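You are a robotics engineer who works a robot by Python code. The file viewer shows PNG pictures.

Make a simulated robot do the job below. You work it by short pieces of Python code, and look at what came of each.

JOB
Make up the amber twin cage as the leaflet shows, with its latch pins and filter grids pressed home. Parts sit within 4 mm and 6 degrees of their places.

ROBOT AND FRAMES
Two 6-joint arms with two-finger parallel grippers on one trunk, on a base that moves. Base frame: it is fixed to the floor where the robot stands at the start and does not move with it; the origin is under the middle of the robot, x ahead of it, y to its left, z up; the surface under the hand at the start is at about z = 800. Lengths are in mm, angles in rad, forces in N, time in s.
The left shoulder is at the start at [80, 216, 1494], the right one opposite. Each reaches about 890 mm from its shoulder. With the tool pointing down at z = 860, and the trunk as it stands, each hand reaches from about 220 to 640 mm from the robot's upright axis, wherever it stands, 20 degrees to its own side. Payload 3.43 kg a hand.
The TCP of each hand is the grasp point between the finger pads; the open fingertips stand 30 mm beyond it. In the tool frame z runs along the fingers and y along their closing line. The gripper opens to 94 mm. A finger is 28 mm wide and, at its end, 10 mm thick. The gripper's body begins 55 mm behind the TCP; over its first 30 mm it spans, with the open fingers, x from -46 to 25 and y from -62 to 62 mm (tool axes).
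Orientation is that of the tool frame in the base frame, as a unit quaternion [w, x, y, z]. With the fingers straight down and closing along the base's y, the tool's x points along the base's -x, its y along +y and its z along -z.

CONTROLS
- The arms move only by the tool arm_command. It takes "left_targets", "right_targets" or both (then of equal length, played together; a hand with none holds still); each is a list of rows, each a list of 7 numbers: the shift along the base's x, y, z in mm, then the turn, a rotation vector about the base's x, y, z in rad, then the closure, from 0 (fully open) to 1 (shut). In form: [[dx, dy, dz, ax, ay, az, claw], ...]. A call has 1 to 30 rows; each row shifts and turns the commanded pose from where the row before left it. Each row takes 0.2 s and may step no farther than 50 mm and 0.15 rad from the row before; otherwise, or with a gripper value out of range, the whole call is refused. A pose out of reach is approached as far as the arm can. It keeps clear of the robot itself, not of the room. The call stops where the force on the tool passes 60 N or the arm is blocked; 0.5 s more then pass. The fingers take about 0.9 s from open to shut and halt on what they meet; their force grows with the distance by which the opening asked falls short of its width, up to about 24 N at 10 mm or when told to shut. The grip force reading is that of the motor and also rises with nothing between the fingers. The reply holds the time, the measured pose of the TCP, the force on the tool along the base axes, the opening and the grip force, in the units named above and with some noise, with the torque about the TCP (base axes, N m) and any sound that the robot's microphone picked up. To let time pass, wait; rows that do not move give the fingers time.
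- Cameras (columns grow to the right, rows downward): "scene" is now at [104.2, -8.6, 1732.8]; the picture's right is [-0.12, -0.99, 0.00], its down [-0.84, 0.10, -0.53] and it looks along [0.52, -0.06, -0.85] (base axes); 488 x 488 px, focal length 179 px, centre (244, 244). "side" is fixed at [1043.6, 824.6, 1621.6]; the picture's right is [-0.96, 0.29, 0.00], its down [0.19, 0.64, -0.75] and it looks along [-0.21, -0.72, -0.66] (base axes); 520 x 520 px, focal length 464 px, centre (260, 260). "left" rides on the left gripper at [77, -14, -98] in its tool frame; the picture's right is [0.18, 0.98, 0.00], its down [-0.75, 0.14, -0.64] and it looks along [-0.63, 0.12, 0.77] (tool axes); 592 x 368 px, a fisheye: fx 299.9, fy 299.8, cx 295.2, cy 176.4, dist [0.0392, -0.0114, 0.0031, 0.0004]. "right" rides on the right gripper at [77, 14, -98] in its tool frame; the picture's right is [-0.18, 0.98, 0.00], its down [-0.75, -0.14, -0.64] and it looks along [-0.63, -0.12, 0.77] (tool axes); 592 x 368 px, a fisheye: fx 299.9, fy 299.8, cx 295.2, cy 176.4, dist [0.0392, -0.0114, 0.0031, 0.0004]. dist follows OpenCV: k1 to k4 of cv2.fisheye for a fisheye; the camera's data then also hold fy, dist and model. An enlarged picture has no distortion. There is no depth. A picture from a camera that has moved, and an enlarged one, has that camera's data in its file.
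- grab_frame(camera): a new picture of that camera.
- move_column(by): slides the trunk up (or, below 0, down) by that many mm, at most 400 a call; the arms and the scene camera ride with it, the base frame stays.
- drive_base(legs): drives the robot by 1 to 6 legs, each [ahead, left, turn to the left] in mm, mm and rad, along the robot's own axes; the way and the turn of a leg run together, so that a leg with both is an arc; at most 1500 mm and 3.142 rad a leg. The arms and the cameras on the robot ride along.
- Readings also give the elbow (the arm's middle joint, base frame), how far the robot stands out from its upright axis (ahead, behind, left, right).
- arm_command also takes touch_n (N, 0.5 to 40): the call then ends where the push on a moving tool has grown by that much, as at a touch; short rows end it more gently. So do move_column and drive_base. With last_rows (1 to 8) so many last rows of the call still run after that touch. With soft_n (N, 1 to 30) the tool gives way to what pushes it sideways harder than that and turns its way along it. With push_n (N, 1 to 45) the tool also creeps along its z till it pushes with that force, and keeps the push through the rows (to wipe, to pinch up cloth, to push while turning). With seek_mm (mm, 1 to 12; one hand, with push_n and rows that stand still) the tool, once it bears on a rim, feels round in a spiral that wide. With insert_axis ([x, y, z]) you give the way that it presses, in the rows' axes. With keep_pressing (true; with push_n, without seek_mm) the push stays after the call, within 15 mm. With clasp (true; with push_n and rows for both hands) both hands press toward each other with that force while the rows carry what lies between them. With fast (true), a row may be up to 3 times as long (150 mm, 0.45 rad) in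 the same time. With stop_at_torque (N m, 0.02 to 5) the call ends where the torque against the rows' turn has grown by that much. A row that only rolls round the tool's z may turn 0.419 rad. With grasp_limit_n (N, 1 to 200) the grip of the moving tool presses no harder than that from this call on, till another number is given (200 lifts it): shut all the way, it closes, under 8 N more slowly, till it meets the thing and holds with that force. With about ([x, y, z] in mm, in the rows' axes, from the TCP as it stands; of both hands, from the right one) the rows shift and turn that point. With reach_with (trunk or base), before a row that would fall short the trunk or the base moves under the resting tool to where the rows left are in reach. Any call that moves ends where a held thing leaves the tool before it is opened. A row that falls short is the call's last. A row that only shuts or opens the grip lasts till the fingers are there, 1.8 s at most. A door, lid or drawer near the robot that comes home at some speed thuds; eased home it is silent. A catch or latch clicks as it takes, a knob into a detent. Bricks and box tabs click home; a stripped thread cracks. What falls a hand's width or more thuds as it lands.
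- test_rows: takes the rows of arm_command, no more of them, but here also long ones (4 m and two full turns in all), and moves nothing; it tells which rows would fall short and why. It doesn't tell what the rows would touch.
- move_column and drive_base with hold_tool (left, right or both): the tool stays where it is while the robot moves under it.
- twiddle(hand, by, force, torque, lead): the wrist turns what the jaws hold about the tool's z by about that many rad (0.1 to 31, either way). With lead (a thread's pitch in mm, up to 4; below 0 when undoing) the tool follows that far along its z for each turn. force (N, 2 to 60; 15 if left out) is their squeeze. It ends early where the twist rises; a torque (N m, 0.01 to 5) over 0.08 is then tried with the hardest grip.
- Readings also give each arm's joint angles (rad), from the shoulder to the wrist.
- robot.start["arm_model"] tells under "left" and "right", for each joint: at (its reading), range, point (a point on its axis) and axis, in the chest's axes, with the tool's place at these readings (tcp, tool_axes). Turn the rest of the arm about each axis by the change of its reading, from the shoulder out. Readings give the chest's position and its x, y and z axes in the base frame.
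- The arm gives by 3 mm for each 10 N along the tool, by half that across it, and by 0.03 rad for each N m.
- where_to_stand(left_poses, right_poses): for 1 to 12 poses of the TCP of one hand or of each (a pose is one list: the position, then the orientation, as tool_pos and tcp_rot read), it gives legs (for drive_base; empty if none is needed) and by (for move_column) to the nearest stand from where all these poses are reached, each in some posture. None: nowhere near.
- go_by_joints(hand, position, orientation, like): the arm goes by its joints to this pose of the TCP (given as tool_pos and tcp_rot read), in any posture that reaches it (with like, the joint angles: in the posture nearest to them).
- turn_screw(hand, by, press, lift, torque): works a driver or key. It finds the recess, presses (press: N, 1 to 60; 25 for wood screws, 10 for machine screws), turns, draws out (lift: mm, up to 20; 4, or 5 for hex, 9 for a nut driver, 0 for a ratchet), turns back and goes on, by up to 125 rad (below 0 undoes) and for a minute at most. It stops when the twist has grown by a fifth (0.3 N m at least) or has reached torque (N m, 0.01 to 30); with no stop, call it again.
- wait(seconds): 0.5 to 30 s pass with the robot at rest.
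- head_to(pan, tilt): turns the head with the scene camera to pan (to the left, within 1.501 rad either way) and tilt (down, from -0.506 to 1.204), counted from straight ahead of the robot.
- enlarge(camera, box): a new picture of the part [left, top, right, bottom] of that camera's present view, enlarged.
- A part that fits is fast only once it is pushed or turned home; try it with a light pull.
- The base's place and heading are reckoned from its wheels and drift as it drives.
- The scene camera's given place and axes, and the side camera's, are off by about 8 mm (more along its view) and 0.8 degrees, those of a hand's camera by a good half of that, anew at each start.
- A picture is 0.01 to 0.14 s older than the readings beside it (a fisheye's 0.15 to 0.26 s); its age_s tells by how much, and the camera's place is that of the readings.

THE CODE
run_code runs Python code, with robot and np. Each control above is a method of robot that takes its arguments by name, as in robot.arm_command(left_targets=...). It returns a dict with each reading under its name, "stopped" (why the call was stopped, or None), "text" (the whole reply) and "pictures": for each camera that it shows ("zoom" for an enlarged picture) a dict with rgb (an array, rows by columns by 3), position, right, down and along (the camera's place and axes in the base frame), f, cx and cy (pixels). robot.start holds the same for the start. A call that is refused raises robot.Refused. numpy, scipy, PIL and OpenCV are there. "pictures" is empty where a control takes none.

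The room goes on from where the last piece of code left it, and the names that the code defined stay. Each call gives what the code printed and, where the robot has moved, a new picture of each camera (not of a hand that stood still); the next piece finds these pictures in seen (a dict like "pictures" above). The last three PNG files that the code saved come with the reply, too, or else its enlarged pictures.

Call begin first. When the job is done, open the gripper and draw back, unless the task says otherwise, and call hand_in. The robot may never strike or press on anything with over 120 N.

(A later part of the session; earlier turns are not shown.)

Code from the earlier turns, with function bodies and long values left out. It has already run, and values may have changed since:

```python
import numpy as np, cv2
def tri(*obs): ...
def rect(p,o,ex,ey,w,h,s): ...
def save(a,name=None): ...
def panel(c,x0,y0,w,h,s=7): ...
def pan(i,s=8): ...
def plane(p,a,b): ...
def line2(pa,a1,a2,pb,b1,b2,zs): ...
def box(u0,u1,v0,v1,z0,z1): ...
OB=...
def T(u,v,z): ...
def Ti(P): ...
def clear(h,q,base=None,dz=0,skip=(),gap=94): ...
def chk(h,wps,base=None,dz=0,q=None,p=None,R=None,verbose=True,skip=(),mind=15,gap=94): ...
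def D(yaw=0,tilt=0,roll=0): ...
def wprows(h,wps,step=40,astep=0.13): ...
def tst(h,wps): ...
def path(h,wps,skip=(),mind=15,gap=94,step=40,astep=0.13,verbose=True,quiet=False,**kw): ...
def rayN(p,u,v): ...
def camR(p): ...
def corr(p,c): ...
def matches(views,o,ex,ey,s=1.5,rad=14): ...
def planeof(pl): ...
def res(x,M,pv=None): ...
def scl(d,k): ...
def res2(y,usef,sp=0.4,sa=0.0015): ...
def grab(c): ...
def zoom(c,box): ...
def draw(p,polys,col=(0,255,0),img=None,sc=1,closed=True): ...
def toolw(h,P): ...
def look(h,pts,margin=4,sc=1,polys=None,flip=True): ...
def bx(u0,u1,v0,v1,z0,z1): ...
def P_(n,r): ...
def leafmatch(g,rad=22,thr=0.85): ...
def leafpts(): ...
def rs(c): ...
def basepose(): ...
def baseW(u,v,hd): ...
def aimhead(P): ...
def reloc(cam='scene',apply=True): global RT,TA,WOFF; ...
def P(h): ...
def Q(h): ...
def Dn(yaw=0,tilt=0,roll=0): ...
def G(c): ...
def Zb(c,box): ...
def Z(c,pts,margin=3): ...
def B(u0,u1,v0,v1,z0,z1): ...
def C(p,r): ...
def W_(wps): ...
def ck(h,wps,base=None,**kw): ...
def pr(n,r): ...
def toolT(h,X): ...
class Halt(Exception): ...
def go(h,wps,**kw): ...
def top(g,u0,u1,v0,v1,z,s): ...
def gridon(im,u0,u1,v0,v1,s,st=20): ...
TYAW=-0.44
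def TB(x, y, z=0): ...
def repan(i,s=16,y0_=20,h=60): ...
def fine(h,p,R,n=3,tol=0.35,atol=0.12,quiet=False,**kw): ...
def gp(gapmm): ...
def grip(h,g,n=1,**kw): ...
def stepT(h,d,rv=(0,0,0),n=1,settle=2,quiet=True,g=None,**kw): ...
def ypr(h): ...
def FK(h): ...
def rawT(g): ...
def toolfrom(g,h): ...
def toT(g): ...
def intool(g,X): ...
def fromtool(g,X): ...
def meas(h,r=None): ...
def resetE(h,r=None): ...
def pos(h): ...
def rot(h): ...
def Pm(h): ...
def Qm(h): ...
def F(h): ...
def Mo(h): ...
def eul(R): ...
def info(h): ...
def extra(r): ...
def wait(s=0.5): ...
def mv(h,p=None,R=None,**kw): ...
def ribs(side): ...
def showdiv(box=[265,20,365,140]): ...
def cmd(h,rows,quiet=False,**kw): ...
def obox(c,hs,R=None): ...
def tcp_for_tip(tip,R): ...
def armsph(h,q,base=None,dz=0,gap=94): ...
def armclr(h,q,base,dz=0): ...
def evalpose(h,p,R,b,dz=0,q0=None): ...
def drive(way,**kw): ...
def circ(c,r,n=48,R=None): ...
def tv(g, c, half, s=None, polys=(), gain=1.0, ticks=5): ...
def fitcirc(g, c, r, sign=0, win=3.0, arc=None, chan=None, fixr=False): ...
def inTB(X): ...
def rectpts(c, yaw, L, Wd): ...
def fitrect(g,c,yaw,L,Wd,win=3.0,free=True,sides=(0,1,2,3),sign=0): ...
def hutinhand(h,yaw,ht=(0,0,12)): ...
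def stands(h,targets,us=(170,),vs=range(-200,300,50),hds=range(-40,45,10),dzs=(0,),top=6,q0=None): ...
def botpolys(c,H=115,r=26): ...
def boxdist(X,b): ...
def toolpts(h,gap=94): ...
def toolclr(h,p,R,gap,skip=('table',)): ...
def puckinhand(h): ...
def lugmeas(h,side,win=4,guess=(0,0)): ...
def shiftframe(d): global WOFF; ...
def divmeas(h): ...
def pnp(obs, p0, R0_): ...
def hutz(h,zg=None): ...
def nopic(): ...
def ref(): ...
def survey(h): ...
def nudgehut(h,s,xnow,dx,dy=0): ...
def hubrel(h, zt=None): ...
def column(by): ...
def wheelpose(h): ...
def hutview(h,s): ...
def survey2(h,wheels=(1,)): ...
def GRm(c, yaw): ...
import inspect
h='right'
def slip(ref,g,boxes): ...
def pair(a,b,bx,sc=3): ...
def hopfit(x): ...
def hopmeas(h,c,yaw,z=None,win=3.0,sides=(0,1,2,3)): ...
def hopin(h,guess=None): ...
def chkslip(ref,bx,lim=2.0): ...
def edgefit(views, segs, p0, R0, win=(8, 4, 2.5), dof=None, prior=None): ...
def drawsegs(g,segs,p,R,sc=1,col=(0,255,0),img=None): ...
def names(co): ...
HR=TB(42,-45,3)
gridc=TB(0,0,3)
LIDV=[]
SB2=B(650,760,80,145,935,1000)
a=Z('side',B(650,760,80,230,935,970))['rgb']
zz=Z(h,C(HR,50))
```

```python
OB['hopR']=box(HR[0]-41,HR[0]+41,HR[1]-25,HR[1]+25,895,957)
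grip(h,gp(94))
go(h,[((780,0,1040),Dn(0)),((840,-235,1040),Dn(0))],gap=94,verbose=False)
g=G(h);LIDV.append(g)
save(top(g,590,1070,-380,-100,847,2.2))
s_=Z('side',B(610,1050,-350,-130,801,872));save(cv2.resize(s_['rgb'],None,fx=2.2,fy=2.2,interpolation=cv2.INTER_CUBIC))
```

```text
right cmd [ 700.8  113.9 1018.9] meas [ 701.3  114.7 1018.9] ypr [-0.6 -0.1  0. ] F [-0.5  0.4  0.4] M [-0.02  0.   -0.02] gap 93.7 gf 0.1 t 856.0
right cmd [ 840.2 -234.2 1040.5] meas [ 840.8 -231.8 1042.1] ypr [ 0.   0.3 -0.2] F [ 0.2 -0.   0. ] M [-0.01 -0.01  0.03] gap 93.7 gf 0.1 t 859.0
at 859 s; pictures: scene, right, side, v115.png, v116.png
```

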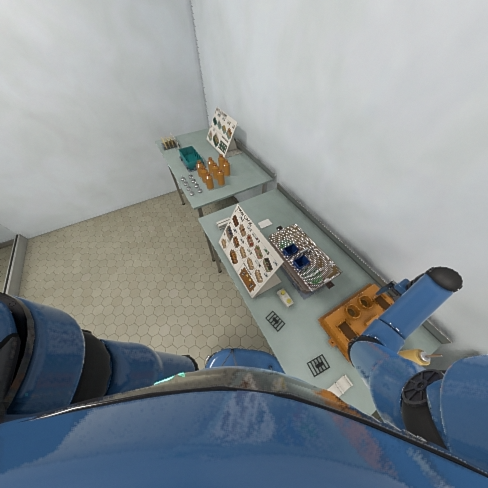

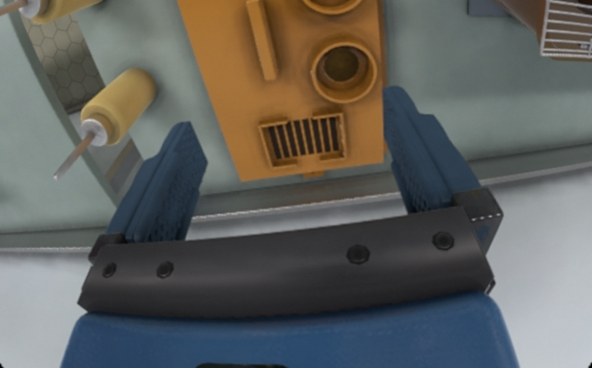

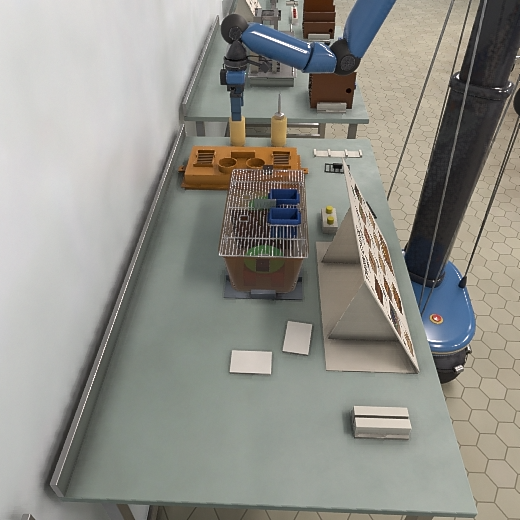

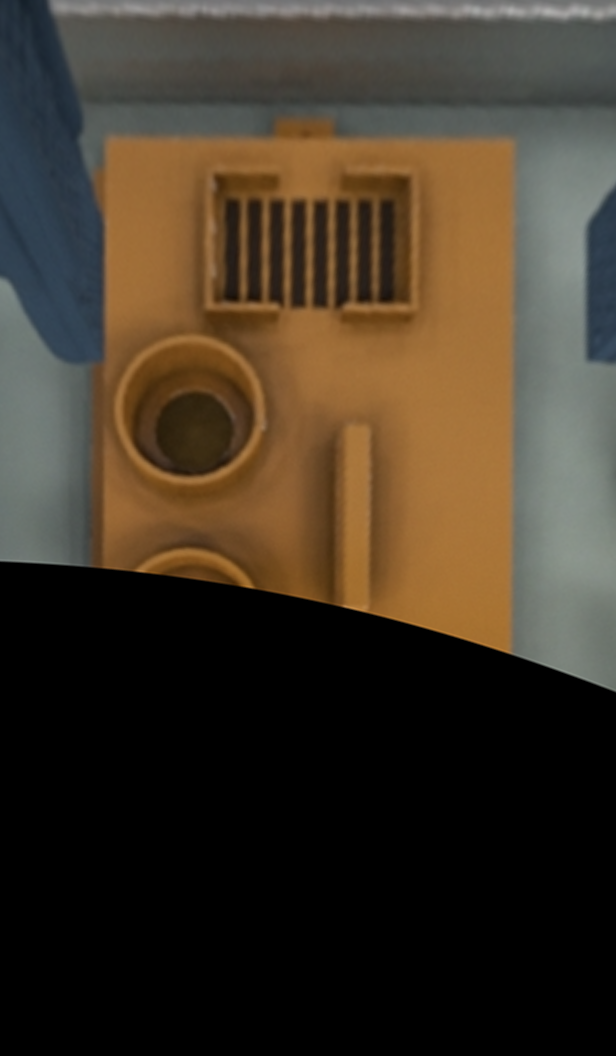

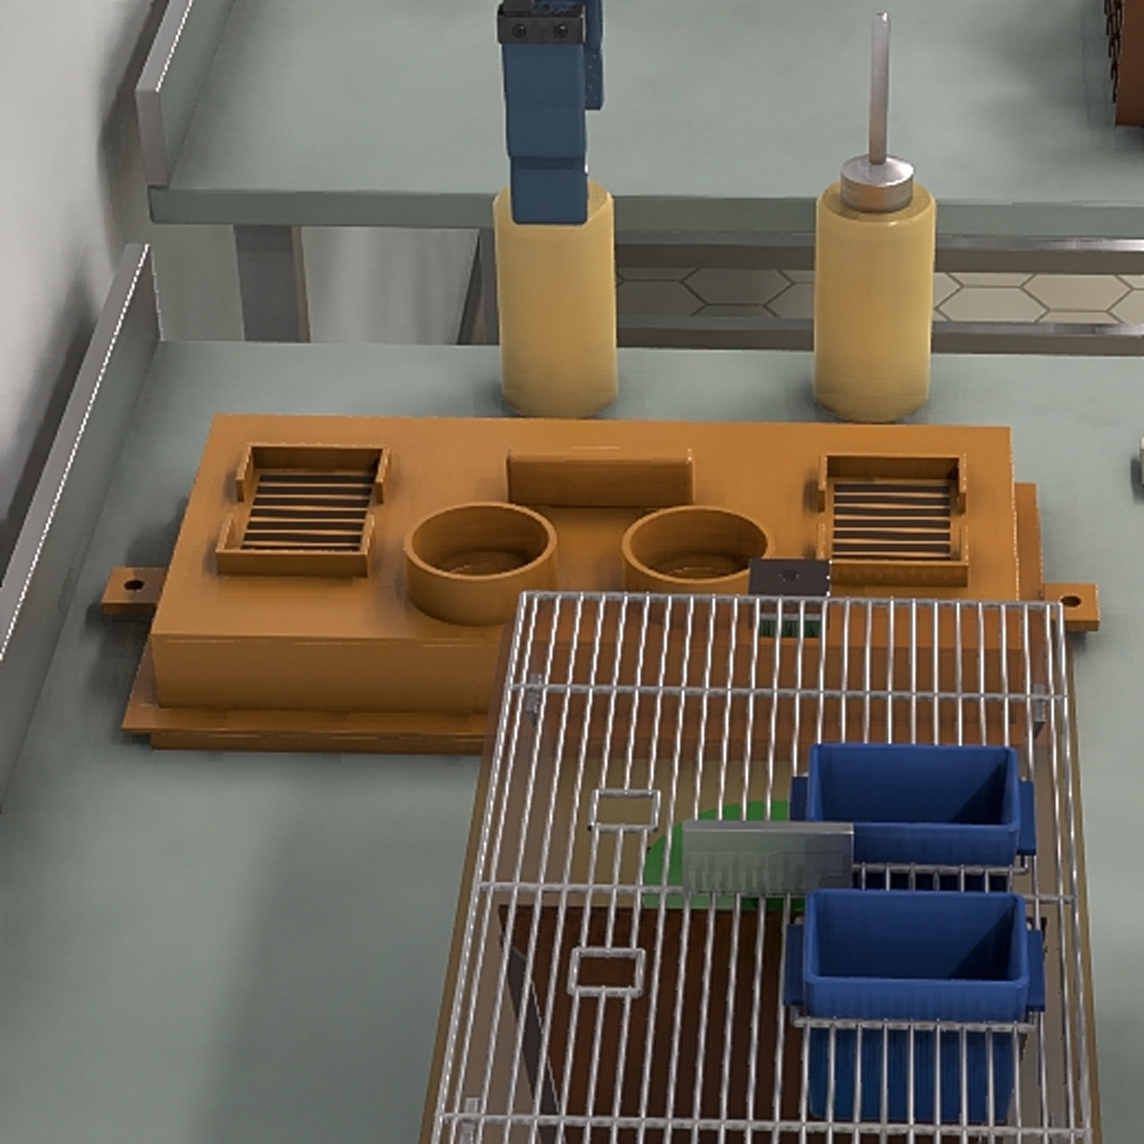

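```python
LV={}
def lidviews(name,p,R,parts):
    go(h,[(p,R)],gap=94,verbose=False,quiet=True)
    LV[name]={'all':G(h)}
    for k,bx in parts.items():
        try: LV[name][k]=Z(h,bx)
        except Exception as e: print(name,k,e)
PARTS={'handle':B(780,880,-285,-240,845,872),'nlug':B(600,665,-270,-210,801,850),'flug':B(1000,1055,-270,-210,801,850),'sock':B(745,915,-230,-145,845,872),'nfr':B(665,745,-295,-185,845,865),'ffr':B(915,995,-295,-185,845,865)}
lidviews('A',(760,-160,985),Dn(0,-15),PARTS)
lidviews('B',(760,-300,1000),Dn(0,-15),PARTS)
lidviews('C',(660,-240,960),Dn(0,-15),PARTS)
save(np.vstack([LV[k]['all']['rgb'] for k in 'ABC']))
save(np.hstack([LV[k]['handle']['rgb'] for k in 'AB']))
save(np.hstack([LV[k]['nlug']['rgb'] for k in 'C']))
```

```text
[ 760. -160.  985.] err 3.6 mar 0.00 [ 0.66  0.24  0.    1.52  0.09 -2.01  0.33] clr (44, 'lugR', 'finger')
NOT RUN
Traceback (most recent call last):
  File "code168", line 9, in <module>
    lidviews('A',(760,-160,985),Dn(0,-15),PARTS)
    ~~~~~~~~^^^^^^^^^^^^^^^^^^^^^^^^^^^^^^^^^^^^
  File "code168", line 3, in lidviews
    go(h,[(p,R)],gap=94,verbose=False,quiet=True)
    ~~^^^^^^^^^^^^^^^^^^^^^^^^^^^^^^^^^^^^^^^^^^^
  File "code35", line 4, in go
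    if not path(h,W_(wps),**kw): raise Halt('go')
                                 ^^^^^^^^^^^^^^^^
Halt: go
at 859 s; pictures: none, as the robot has not moved
```

```python
lidviews('A',(770,-160,985),Dn(0),PARTS)
lidviews('B',(770,-310,1000),Dn(0),PARTS)
lidviews('C',(660,-200,940),Dn(0),PARTS)
save(np.vstack([LV[k]['all']['rgb'] for k in 'ABC']))
save(np.hstack([LV[k]['handle']['rgb'] for k in 'AB']))
save(np.hstack([LV[k]['nlug']['rgb'] for k in 'C']))
```

```text
A nlug -28 is not a number from 0 to 368
B nlug -72 is not a number from 0 to 368
at 863 s; pictures: scene, right, side, v117.png, v118.png, v119.png
```

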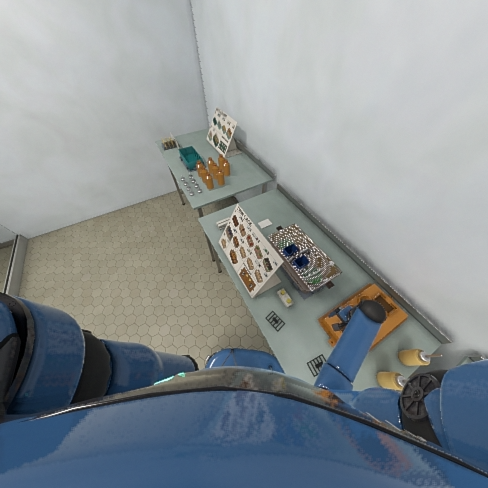

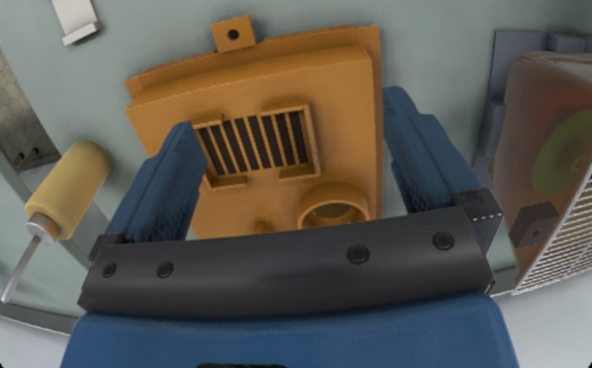

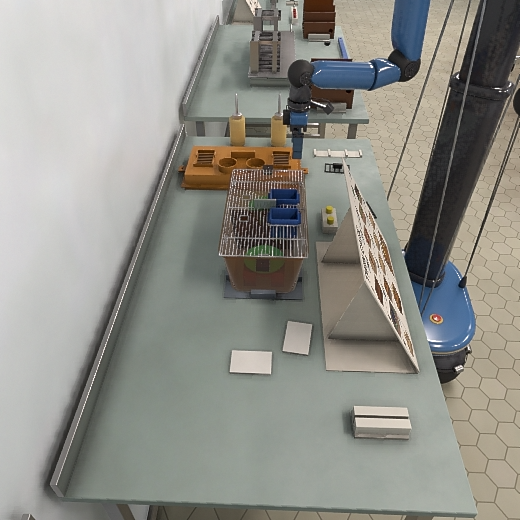

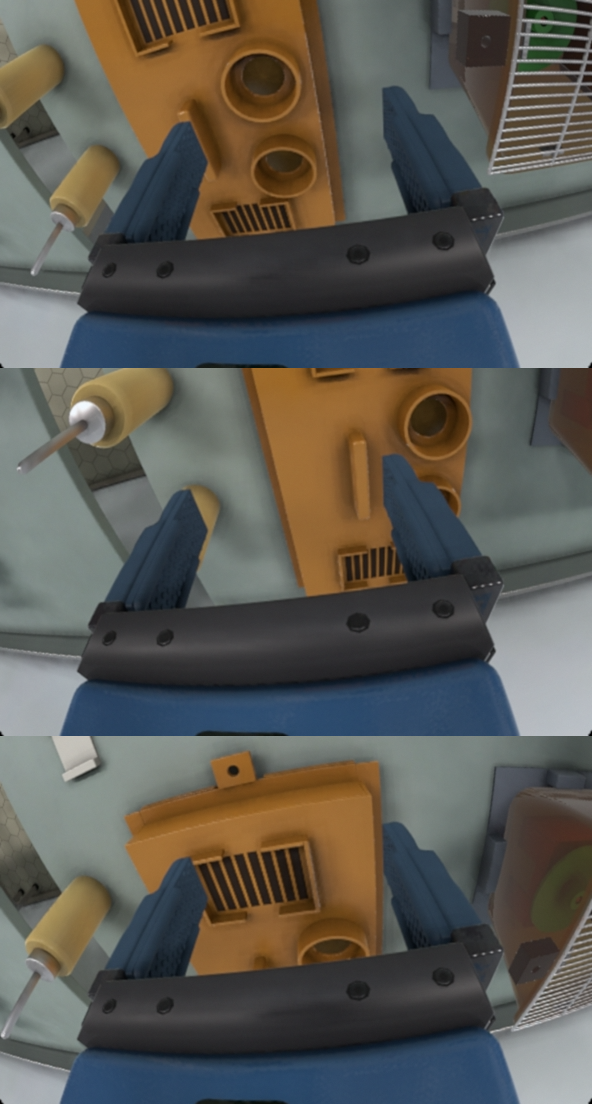

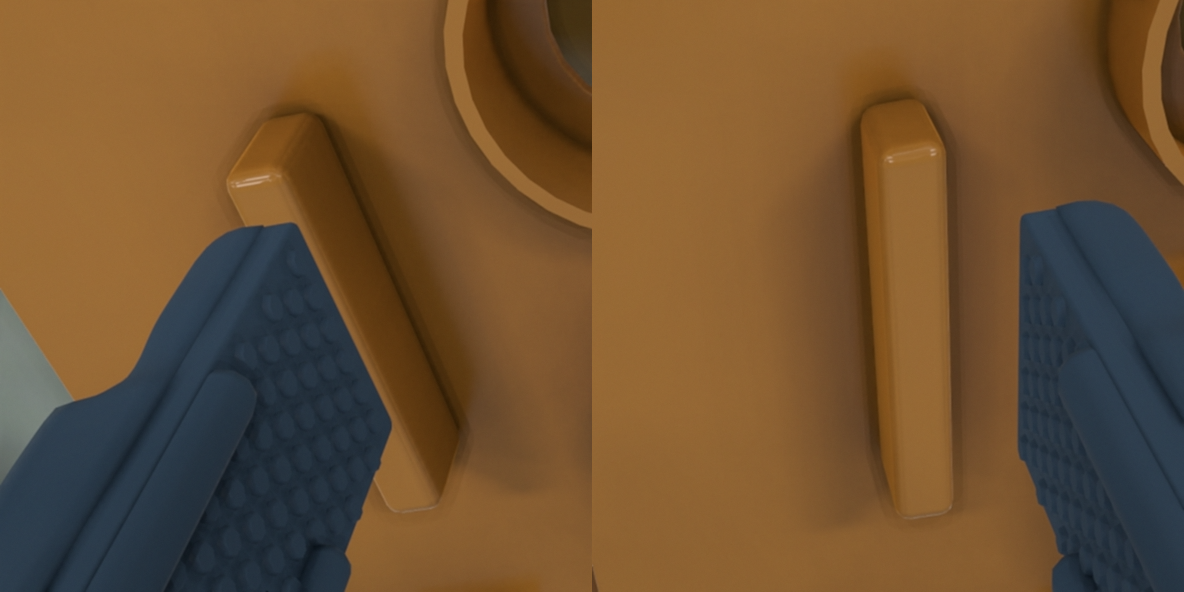

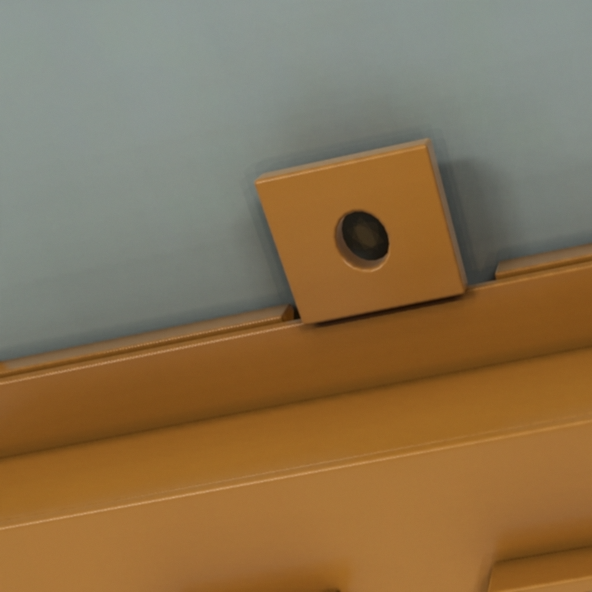

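```python
A_,B_=LV['A']['handle'],LV['B']['handle']
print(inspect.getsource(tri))
print('near top',tri((A_,253,182),(B_,910-592,156)))
print('far top',tri((A_,417,510),(B_,926-592,515)))
print('near base',tri((A_,291,113),(B_,893-592,101)))
lidviews('D',(640,-290,925),Dn(0),PARTS)
lidviews('E',(720,-200,960),Dn(0),PARTS)
save(np.hstack([LV[k]['nlug']['rgb'] for k in 'CD']))
save(np.hstack([LV[k]['sock']['rgb'] for k in 'AB']))
save(np.hstack([LV[k]['nfr']['rgb'] for k in 'CDE']))
```

```text
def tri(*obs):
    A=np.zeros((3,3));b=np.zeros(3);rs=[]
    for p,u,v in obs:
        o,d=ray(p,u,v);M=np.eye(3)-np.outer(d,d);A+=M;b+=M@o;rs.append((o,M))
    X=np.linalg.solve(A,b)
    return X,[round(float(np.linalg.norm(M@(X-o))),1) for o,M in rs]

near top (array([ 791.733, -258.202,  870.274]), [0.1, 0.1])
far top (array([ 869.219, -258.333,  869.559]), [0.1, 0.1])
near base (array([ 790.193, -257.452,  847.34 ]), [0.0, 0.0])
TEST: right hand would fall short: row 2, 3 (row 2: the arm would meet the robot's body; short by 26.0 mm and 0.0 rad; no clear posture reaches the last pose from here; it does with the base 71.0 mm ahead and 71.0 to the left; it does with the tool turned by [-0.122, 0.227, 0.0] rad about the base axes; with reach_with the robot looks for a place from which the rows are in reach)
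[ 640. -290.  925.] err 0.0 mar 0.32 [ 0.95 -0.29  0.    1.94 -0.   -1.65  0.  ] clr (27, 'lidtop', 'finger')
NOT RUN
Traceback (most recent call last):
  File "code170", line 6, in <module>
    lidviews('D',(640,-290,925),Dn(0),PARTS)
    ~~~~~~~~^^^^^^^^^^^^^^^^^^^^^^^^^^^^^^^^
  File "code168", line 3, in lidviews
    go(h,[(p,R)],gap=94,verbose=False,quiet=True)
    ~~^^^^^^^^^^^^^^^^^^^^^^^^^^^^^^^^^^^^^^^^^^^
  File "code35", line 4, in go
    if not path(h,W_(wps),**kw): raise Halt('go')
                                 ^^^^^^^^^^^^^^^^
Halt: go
at 863 s; pictures: scene, side
```

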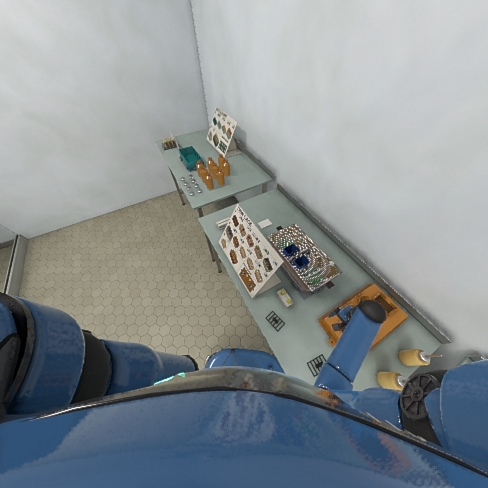

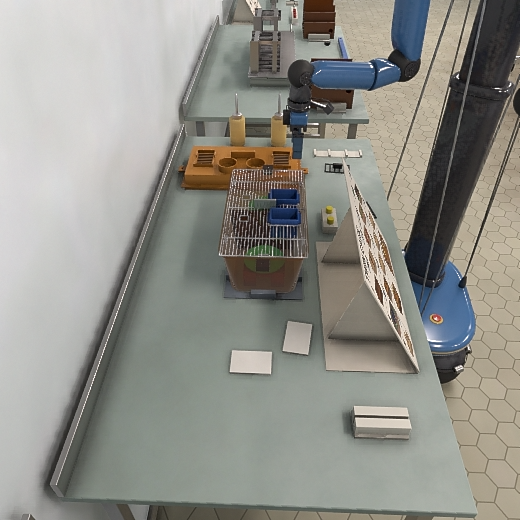

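```python
lidviews('E',(720,-200,950),Dn(0),PARTS)
lidviews('D',(690,-225,935),Dn(90),PARTS)
save(np.hstack([LV[k]['nlug']['rgb'] for k in 'CD']))
save(np.hstack([LV[k]['sock']['rgb'] for k in 'AB']))
save(np.hstack([LV[k]['nfr']['rgb'] for k in 'CDE']))
```

```text
at 867 s; pictures: scene, right, side, v120.png, v121.png, v122.png
```

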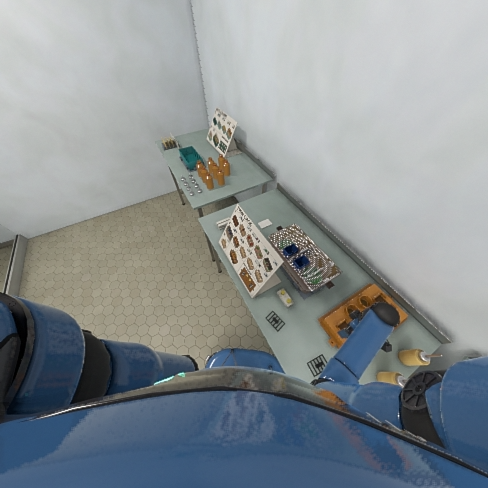

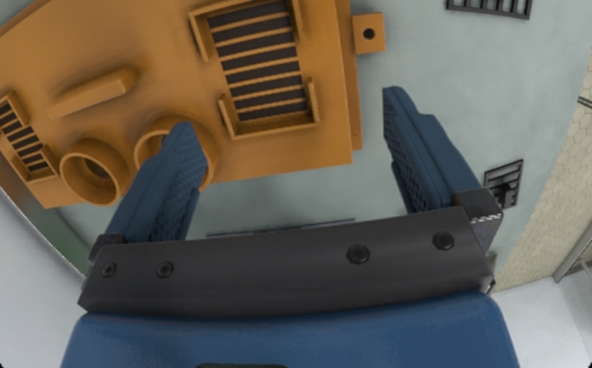

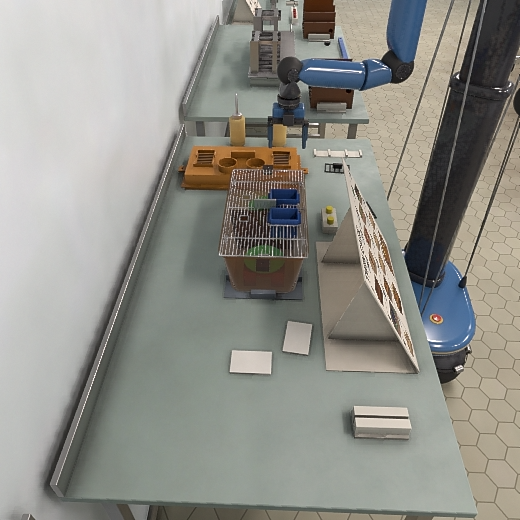

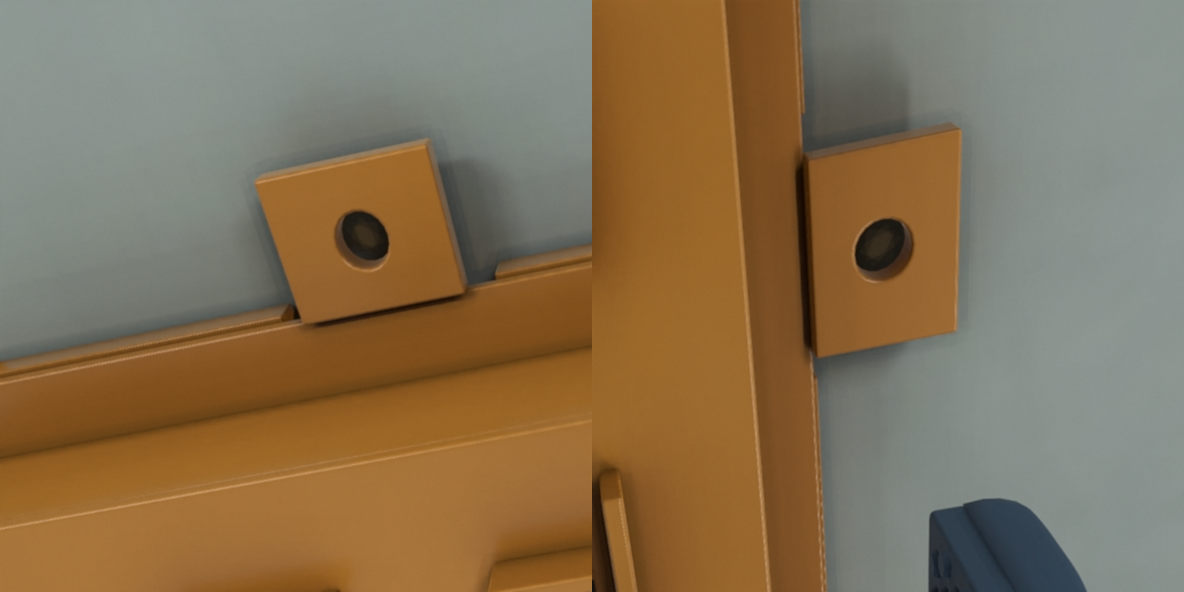

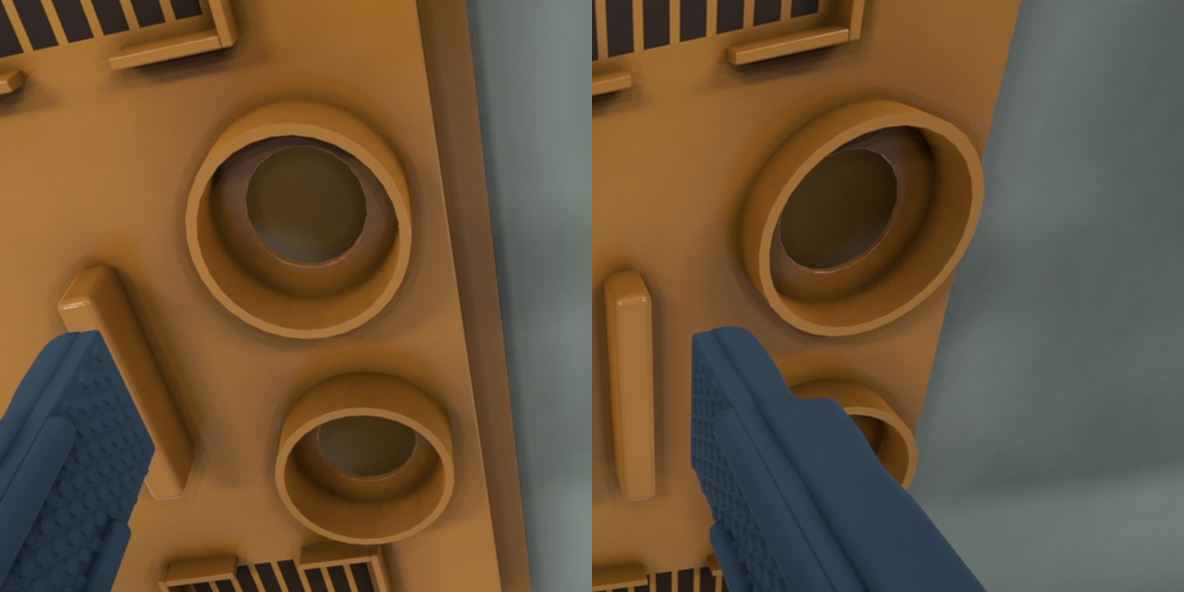

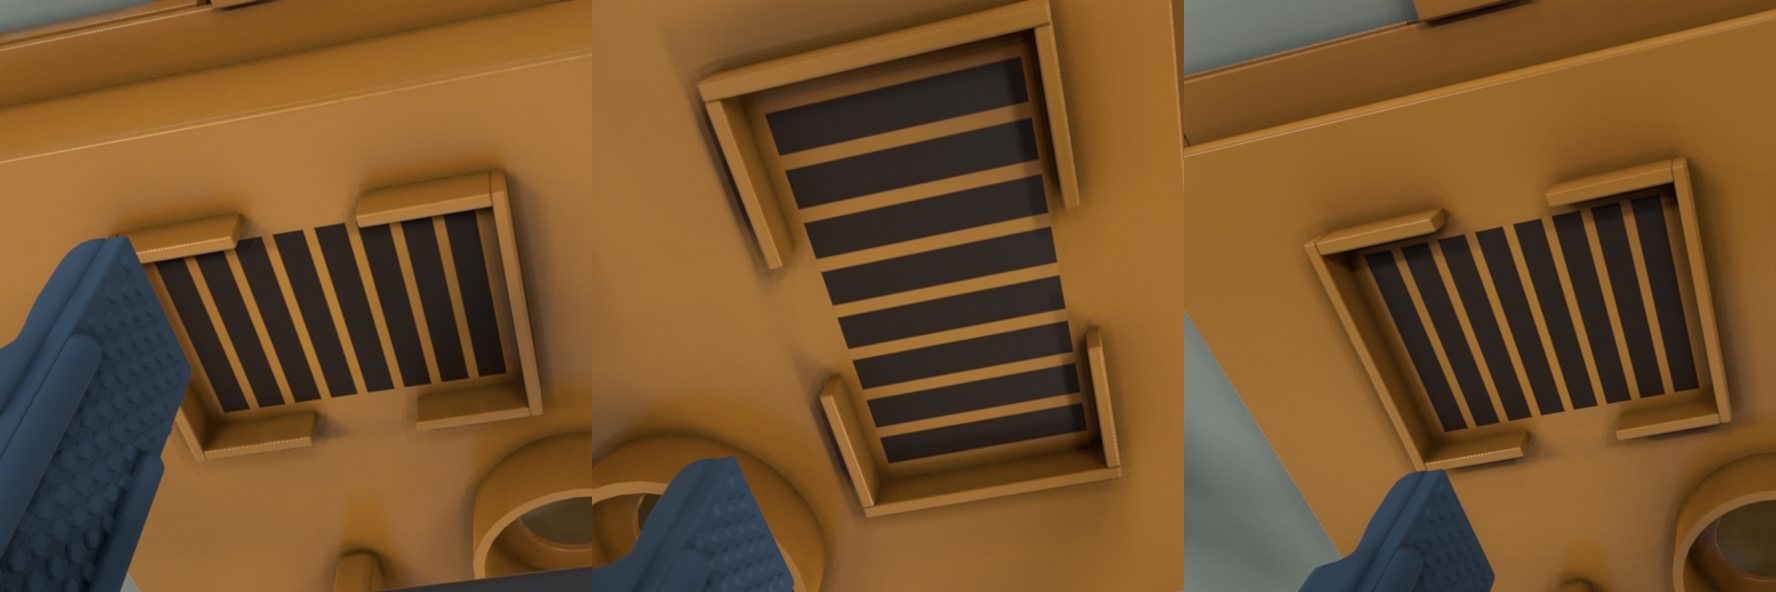

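```python
Cn,Dv=LV['C']['nlug'],LV['D']['nlug']
print('lug hole',tri((Cn,362,239),(Dv,291,249)))
print('lug c1',tri((Cn,257,184),(Dv,370,128)),'c2',tri((Cn,429,146),(Dv,366,331)))
print('skirt end',tri((Cn,291,308),(Dv,212,112)))
fD,fE,fC=LV['D']['nfr'],LV['E']['nfr'],LV['C']['nfr']
print('frame corners')
print(tri((fD,109,98),(fE,237,471),(fC,200,459)))
print(tri((fD,458,22),(fE,121,246)))
print(tri((fD,530,473),(fE,504,163)))
print(tri((fD,275,516),(fE,547,421),(fC,543,413)))
print('slot corners',tri((fD,174,113),(fE,262,432),(fC,224,413)),tri((fD,298,463),(fE,516,388),(fC,507,373)))
for zt in(866,868,870,872):
    print(zt,[np.r_[f[0][:2],f[1:]].round(2) for f in[fitcirc(LV[k]['sock'],(785,-188.5,zt),31.5,win=2.0) for k in 'AB']],[np.r_[f[0][:2],f[1:]].round(2) for f in[fitcirc(LV[k]['sock'],(875,-188.5,zt),31.5,win=2.0) for k in 'A']])
save(np.hstack([tv(LV['A']['sock'],(785,-188.5,869),42,s=8,polys=[circ((785,-188.5,869),31.5)]),tv(LV['B']['sock'],(785,-188.5,869),42,s=8,polys=[circ((785,-188.5,869),31.5)])]))
save(np.hstack([tv(Cn,(635,-240,817),42,s=8),tv(Dv,(635,-240,817),42,s=8)]))
```

```text
lug hole (array([ 627.483, -239.152,  815.913]), [0.7, 0.7])
lug c1 (array([ 615.948, -253.617,  816.42 ]), [1.1, 1.1]) c2 (array([ 615.931, -224.07 ,  816.176]), [1.1, 1.1])
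skirt end (array([ 637.685, -258.413,  806.584]), [1.1, 1.1])
frame corners
(array([ 735.845, -283.845,  859.473]), [0.4, 0.8, 0.8])
(array([ 673.471, -283.093,  860.027]), [0.7, 0.7])
(array([ 674.067, -191.485,  855.337]), [1.1, 1.1])
(array([ 737.035, -192.756,  858.401]), [1.0, 0.5, 0.8])
slot corners (array([ 730.138, -277.632,  847.834]), [1.4, 1.2, 1.3]) (array([ 730.243, -200.549,  848.486]), [1.2, 0.7, 0.9])
866 [array([ 786.48, -188.69,   31.64,    0.95]), array([ 785.52, -188.25,   30.23,    0.64])] [array([ 877.01, -189.11,   31.61,    0.98])]
868 [array([ 785.66, -188.27,   31.36,    0.97]), array([ 785.49, -187.56,   31.52,    0.99])] [array([ 875.38, -188.7 ,   31.33,    0.98])]
870 [array([ 784.85, -187.84,   31.06,    0.97]), array([ 784.71, -188.45,   31.24,    0.99])] [array([ 873.74, -188.28,   31.04,    0.98])]
872 [array([ 784.04, -187.44,   30.77,    0.97]), array([ 783.94, -189.36,   30.97,    0.99])] [array([ 873.82, -188.29,   29.24,    0.63])]
at 867 s; pictures: v123.png, v124.png
```

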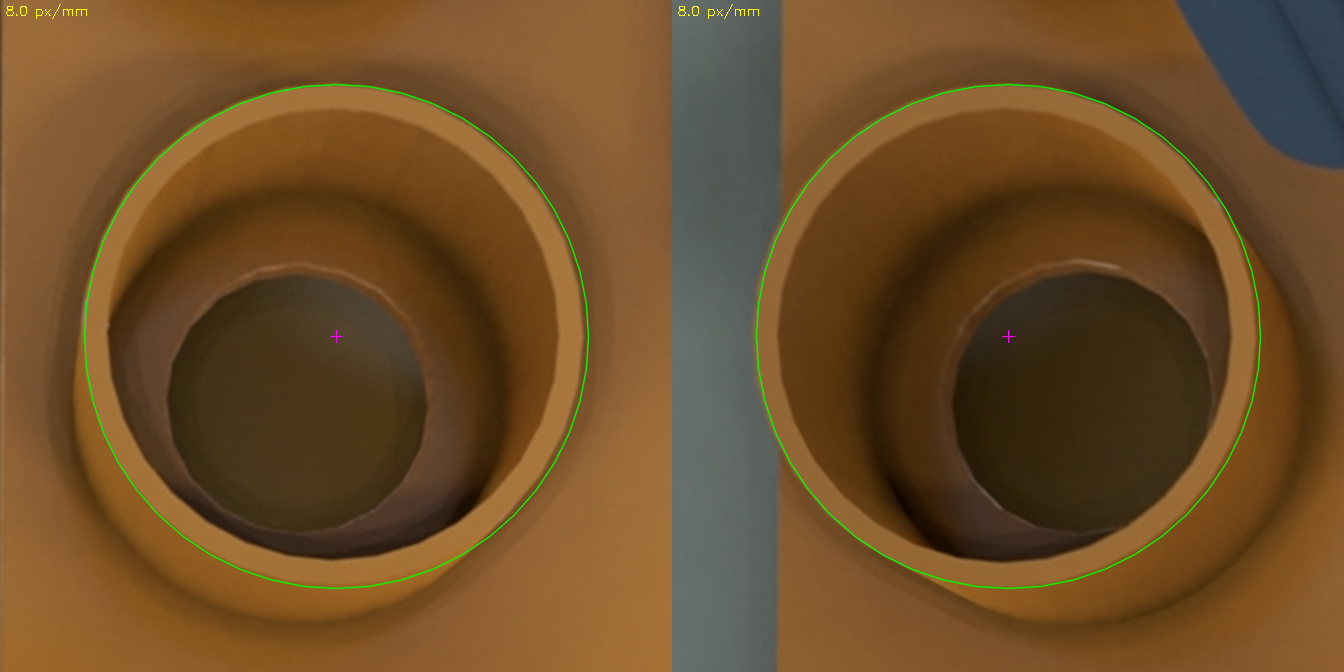

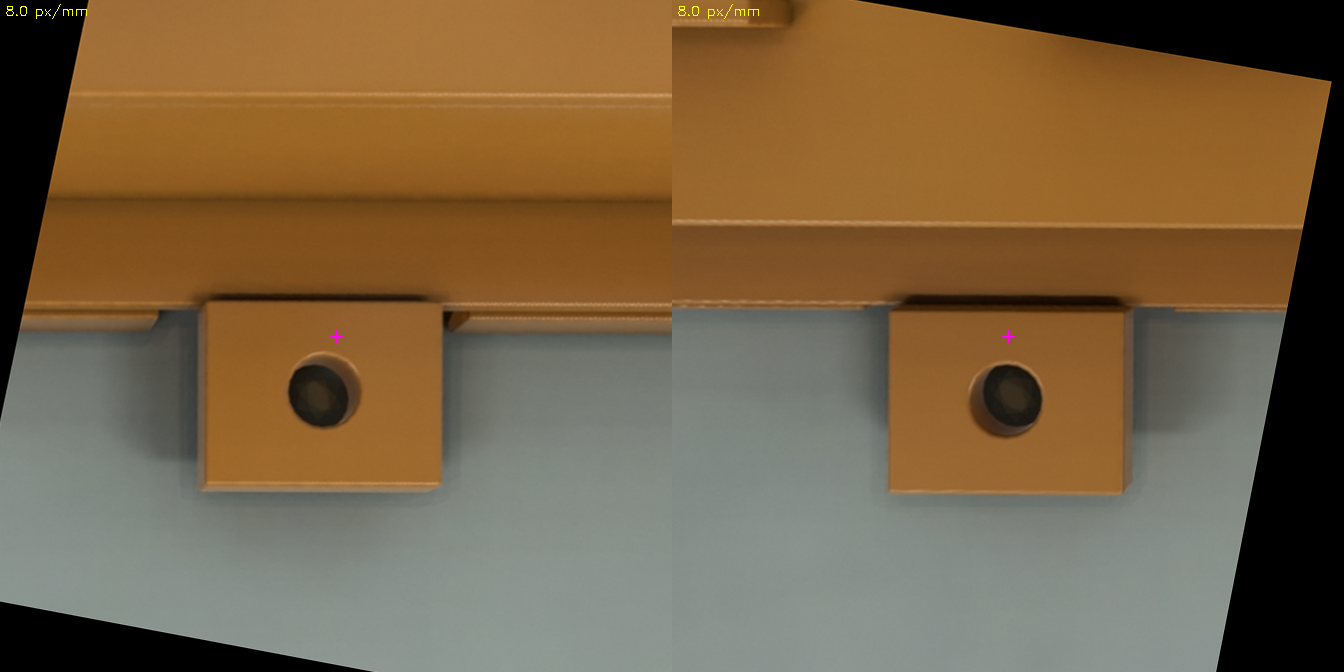

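```python
LIDC=np.array([830.3,-239.2,847.3])
for p,R in[((830,-258,880),Dn(0)),((830,-258,1000),Dn(0)),((810,-170,1045),Dn(-45)),((810,-170,1058),Dn(-90)),((729,155,1062),Dn(-90)),((729,0,1062),Dn(-90)),((729,155,1012),Dn(-90))]:
    q,e,m,c=evalpose(h,p,R,basepose(),0,q0=np.array([0.5,0.4,0,1.0,0,-1.4,1.0]));print(p,'err %.1f mar %.2f clr %.0f'%(e,m,c),q.round(2))
go(h,[((740,-150,1000),Dn(30)),((745,-90,1020),Dn(-30)),((745,-60,1020),Dn(-90))],gap=94,verbose=False)
dR,zR,cR=lugmeas(h,1)
go(h,[((735,155,1030),Dn(-90))],gap=94,verbose=False)
gmid=Z(h,B(645,850,40,250,940,945))
go(h,[((745,330,1010),Dn(-90))],gap=94,verbose=True)
dL,zL,cL=lugmeas(h,-1)
save(np.hstack([tv(z_,c_,22,polys=[circ(c_,3.45)],gain=1.6) for z_,c_ in((zL,cL),(zR,cR))]))
save(draw(gmid,GRm(gridc,180+TYAW),sc=2))
```

```text
(830, -258, 880) err 0.0 mar 0.55 clr 346 [ 0.87  0.26  0.    1.19 -0.   -1.45  0.08]
(830, -258, 1000) err 0.0 mar 0.17 clr 352 [ 0.87  0.25  0.    1.59 -0.   -1.84  0.08]
(810, -170, 1045) err 0.0 mar 0.03 clr 310 [ 0.67  0.26  0.    1.71 -0.   -1.98  1.07]
(810, -170, 1058) err 1.6 mar 0.00 clr 311 [ 0.67  0.27  0.    1.74 -0.   -2.01  1.86]
(729, 155, 1062) err 0.0 mar 0.20 clr 151 [ 0.03  0.63  0.    1.18  0.   -1.81  2.5 ]
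(729, 0, 1062) err 1.3 mar 0.00 clr 202 [ 0.24  0.3   0.    1.7  -0.   -2.01  2.29]
(729, 155, 1012) err 0.0 mar 0.35 clr 130 [ 0.03  0.62  0.    1.03  0.   -1.66  2.5 ]
right cmd [ 745.2  -60.  1020.4] meas [ 745.6  -60.1 1021.5] ypr [-89.9  -0.1  -0. ] F [-1.  -0.9  0.3] M [ 0.    0.   -0.01] gap 93.7 gf 0.0 t 873.4
lug 1 offset [0.78 0.78] r 3.30 q 1.00
right cmd [ 734.7  154.3 1030.9] meas [ 733.9  152.1 1033.5] ypr [-89.9  -0.1  -0. ] F [-0.6 -0.6  0.3] M [0.03 0.04 0.01] gap 93.7 gf 0.1 t 875.5
[ 745.  330. 1010.] err 72.2 mar 0.18 [-0.09  1.08  0.    0.22 -0.   -1.17  2.62] clr (33, 'gridh', 'finger')
NOT RUN
Traceback (most recent call last):
  File "code173", line 8, in <module>
    go(h,[((745,330,1010),Dn(-90))],gap=94,verbose=True)
    ~~^^^^^^^^^^^^^^^^^^^^^^^^^^^^^^^^^^^^^^^^^^^^^^^^^^
  File "code35", line 4, in go
    if not path(h,W_(wps),**kw): raise Halt('go')
                                 ^^^^^^^^^^^^^^^^
Halt: go
at 875 s; pictures: scene, right, side, 1919_zoom.png, 1924_zoom.png
```

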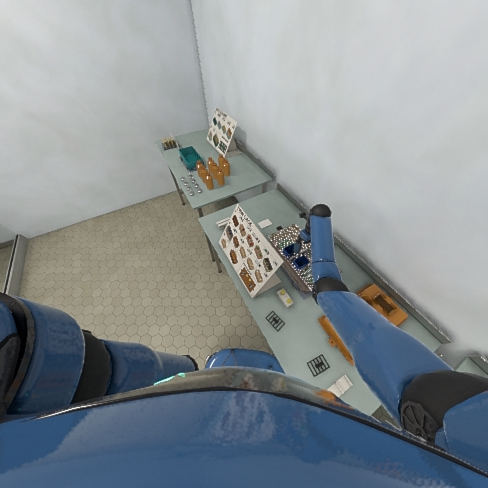

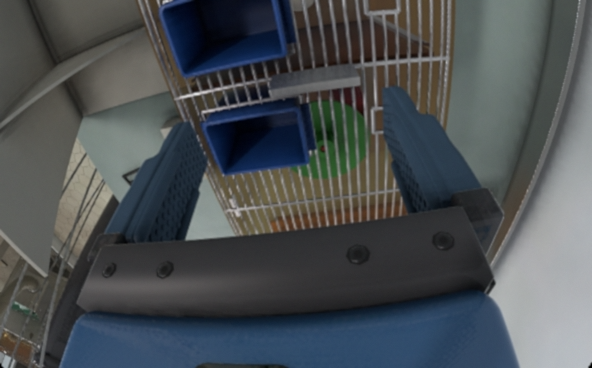

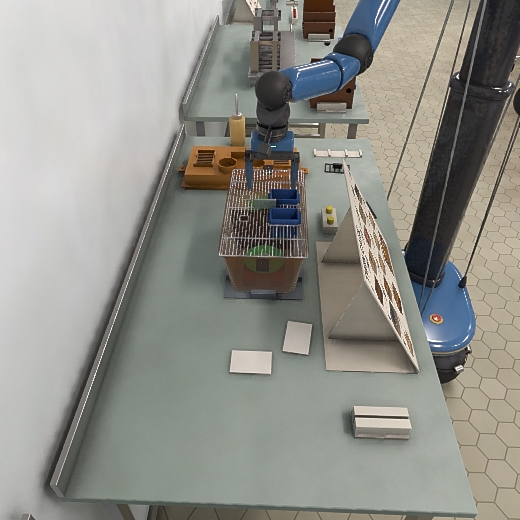

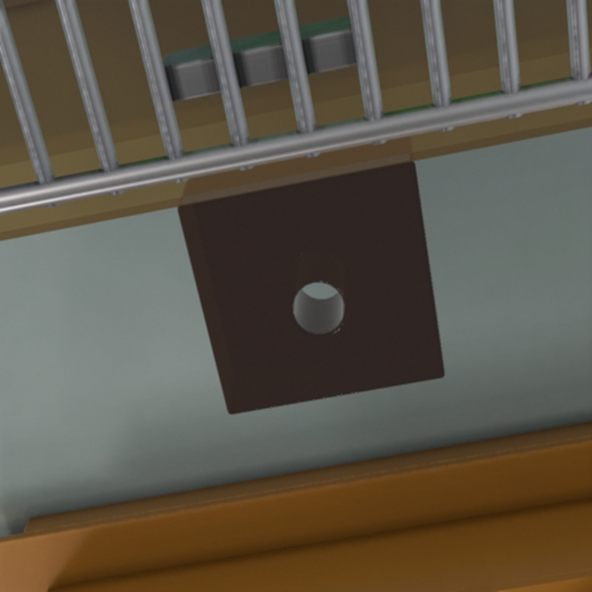

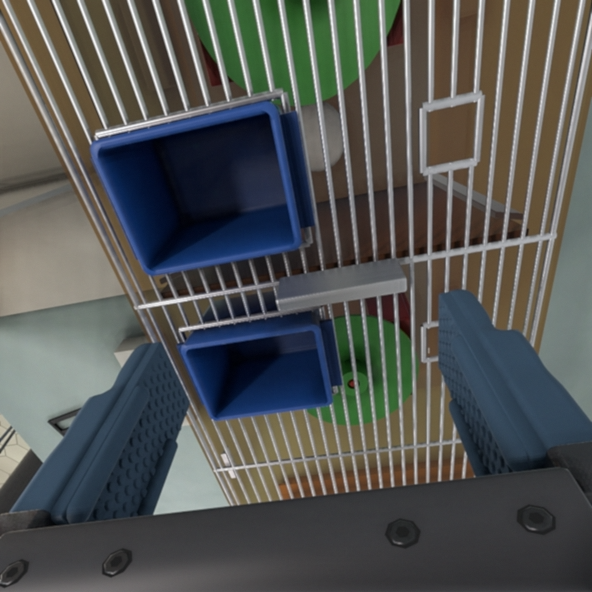

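```python
save(draw(gmid,GRm(gridc,180+TYAW),sc=2))
go(h,[((740,155,1025),Dn(-45)),((748,155,1020),Dn(0))],gap=94,verbose=False)
dL,zL,cL=lugmeas(h,-1);dR0,zR0,cR0=lugmeas(h,1)
save(np.hstack([tv(z_,c_,22,polys=[circ(c_,3.45)],gain=1.6) for z_,c_ in((zL,cL),(zR0,cR0))]))
LUGS={}
for cam in('side','scene'):
    for s in(-1,1):
        c0=TB(s*203.2,0,0);z_=Z(cam,C(c0+[0,0,10],38));f=fitcirc(z_,c0,3.45,win=4,fixr=True);LUGS[cam,s]=(z_,f[0]);print(cam,s,(f[0]-c0).round(2),f[2])
save(np.hstack([tv(LUGS[k][0],LUGS[k][1],22,s=8,polys=[circ(LUGS[k][1],3.45)],gain=1.6) for k in LUGS]))
```

```text
right cmd [ 748.3  155.3 1019.6] meas [ 749.4  156.3 1018.2] ypr [-0.1 -0.2 -0.2] F [ 0.9 -0.   0.6] M [ 0.01 -0.01 -0.01] gap 93.7 gf 0.0 t 878.8
lug -1 offset [-0.99 -1.92] r 3.36 q 1.00
lug 1 offset [0.25 2.08] r 3.39 q 1.00
side -1 [1.51 0.98 0.  ] 0.35555555555555557
side 1 [-2.51 -2.34  0.  ] 0.4222222222222222
scene -1 [-1.39 -1.72  0.  ] 0.5058823529411764
scene 1 [2.88 0.72 0.  ] 0.3333333333333333
at 879 s; pictures: scene, right, side, v125.png, v126.png, v127.png
```

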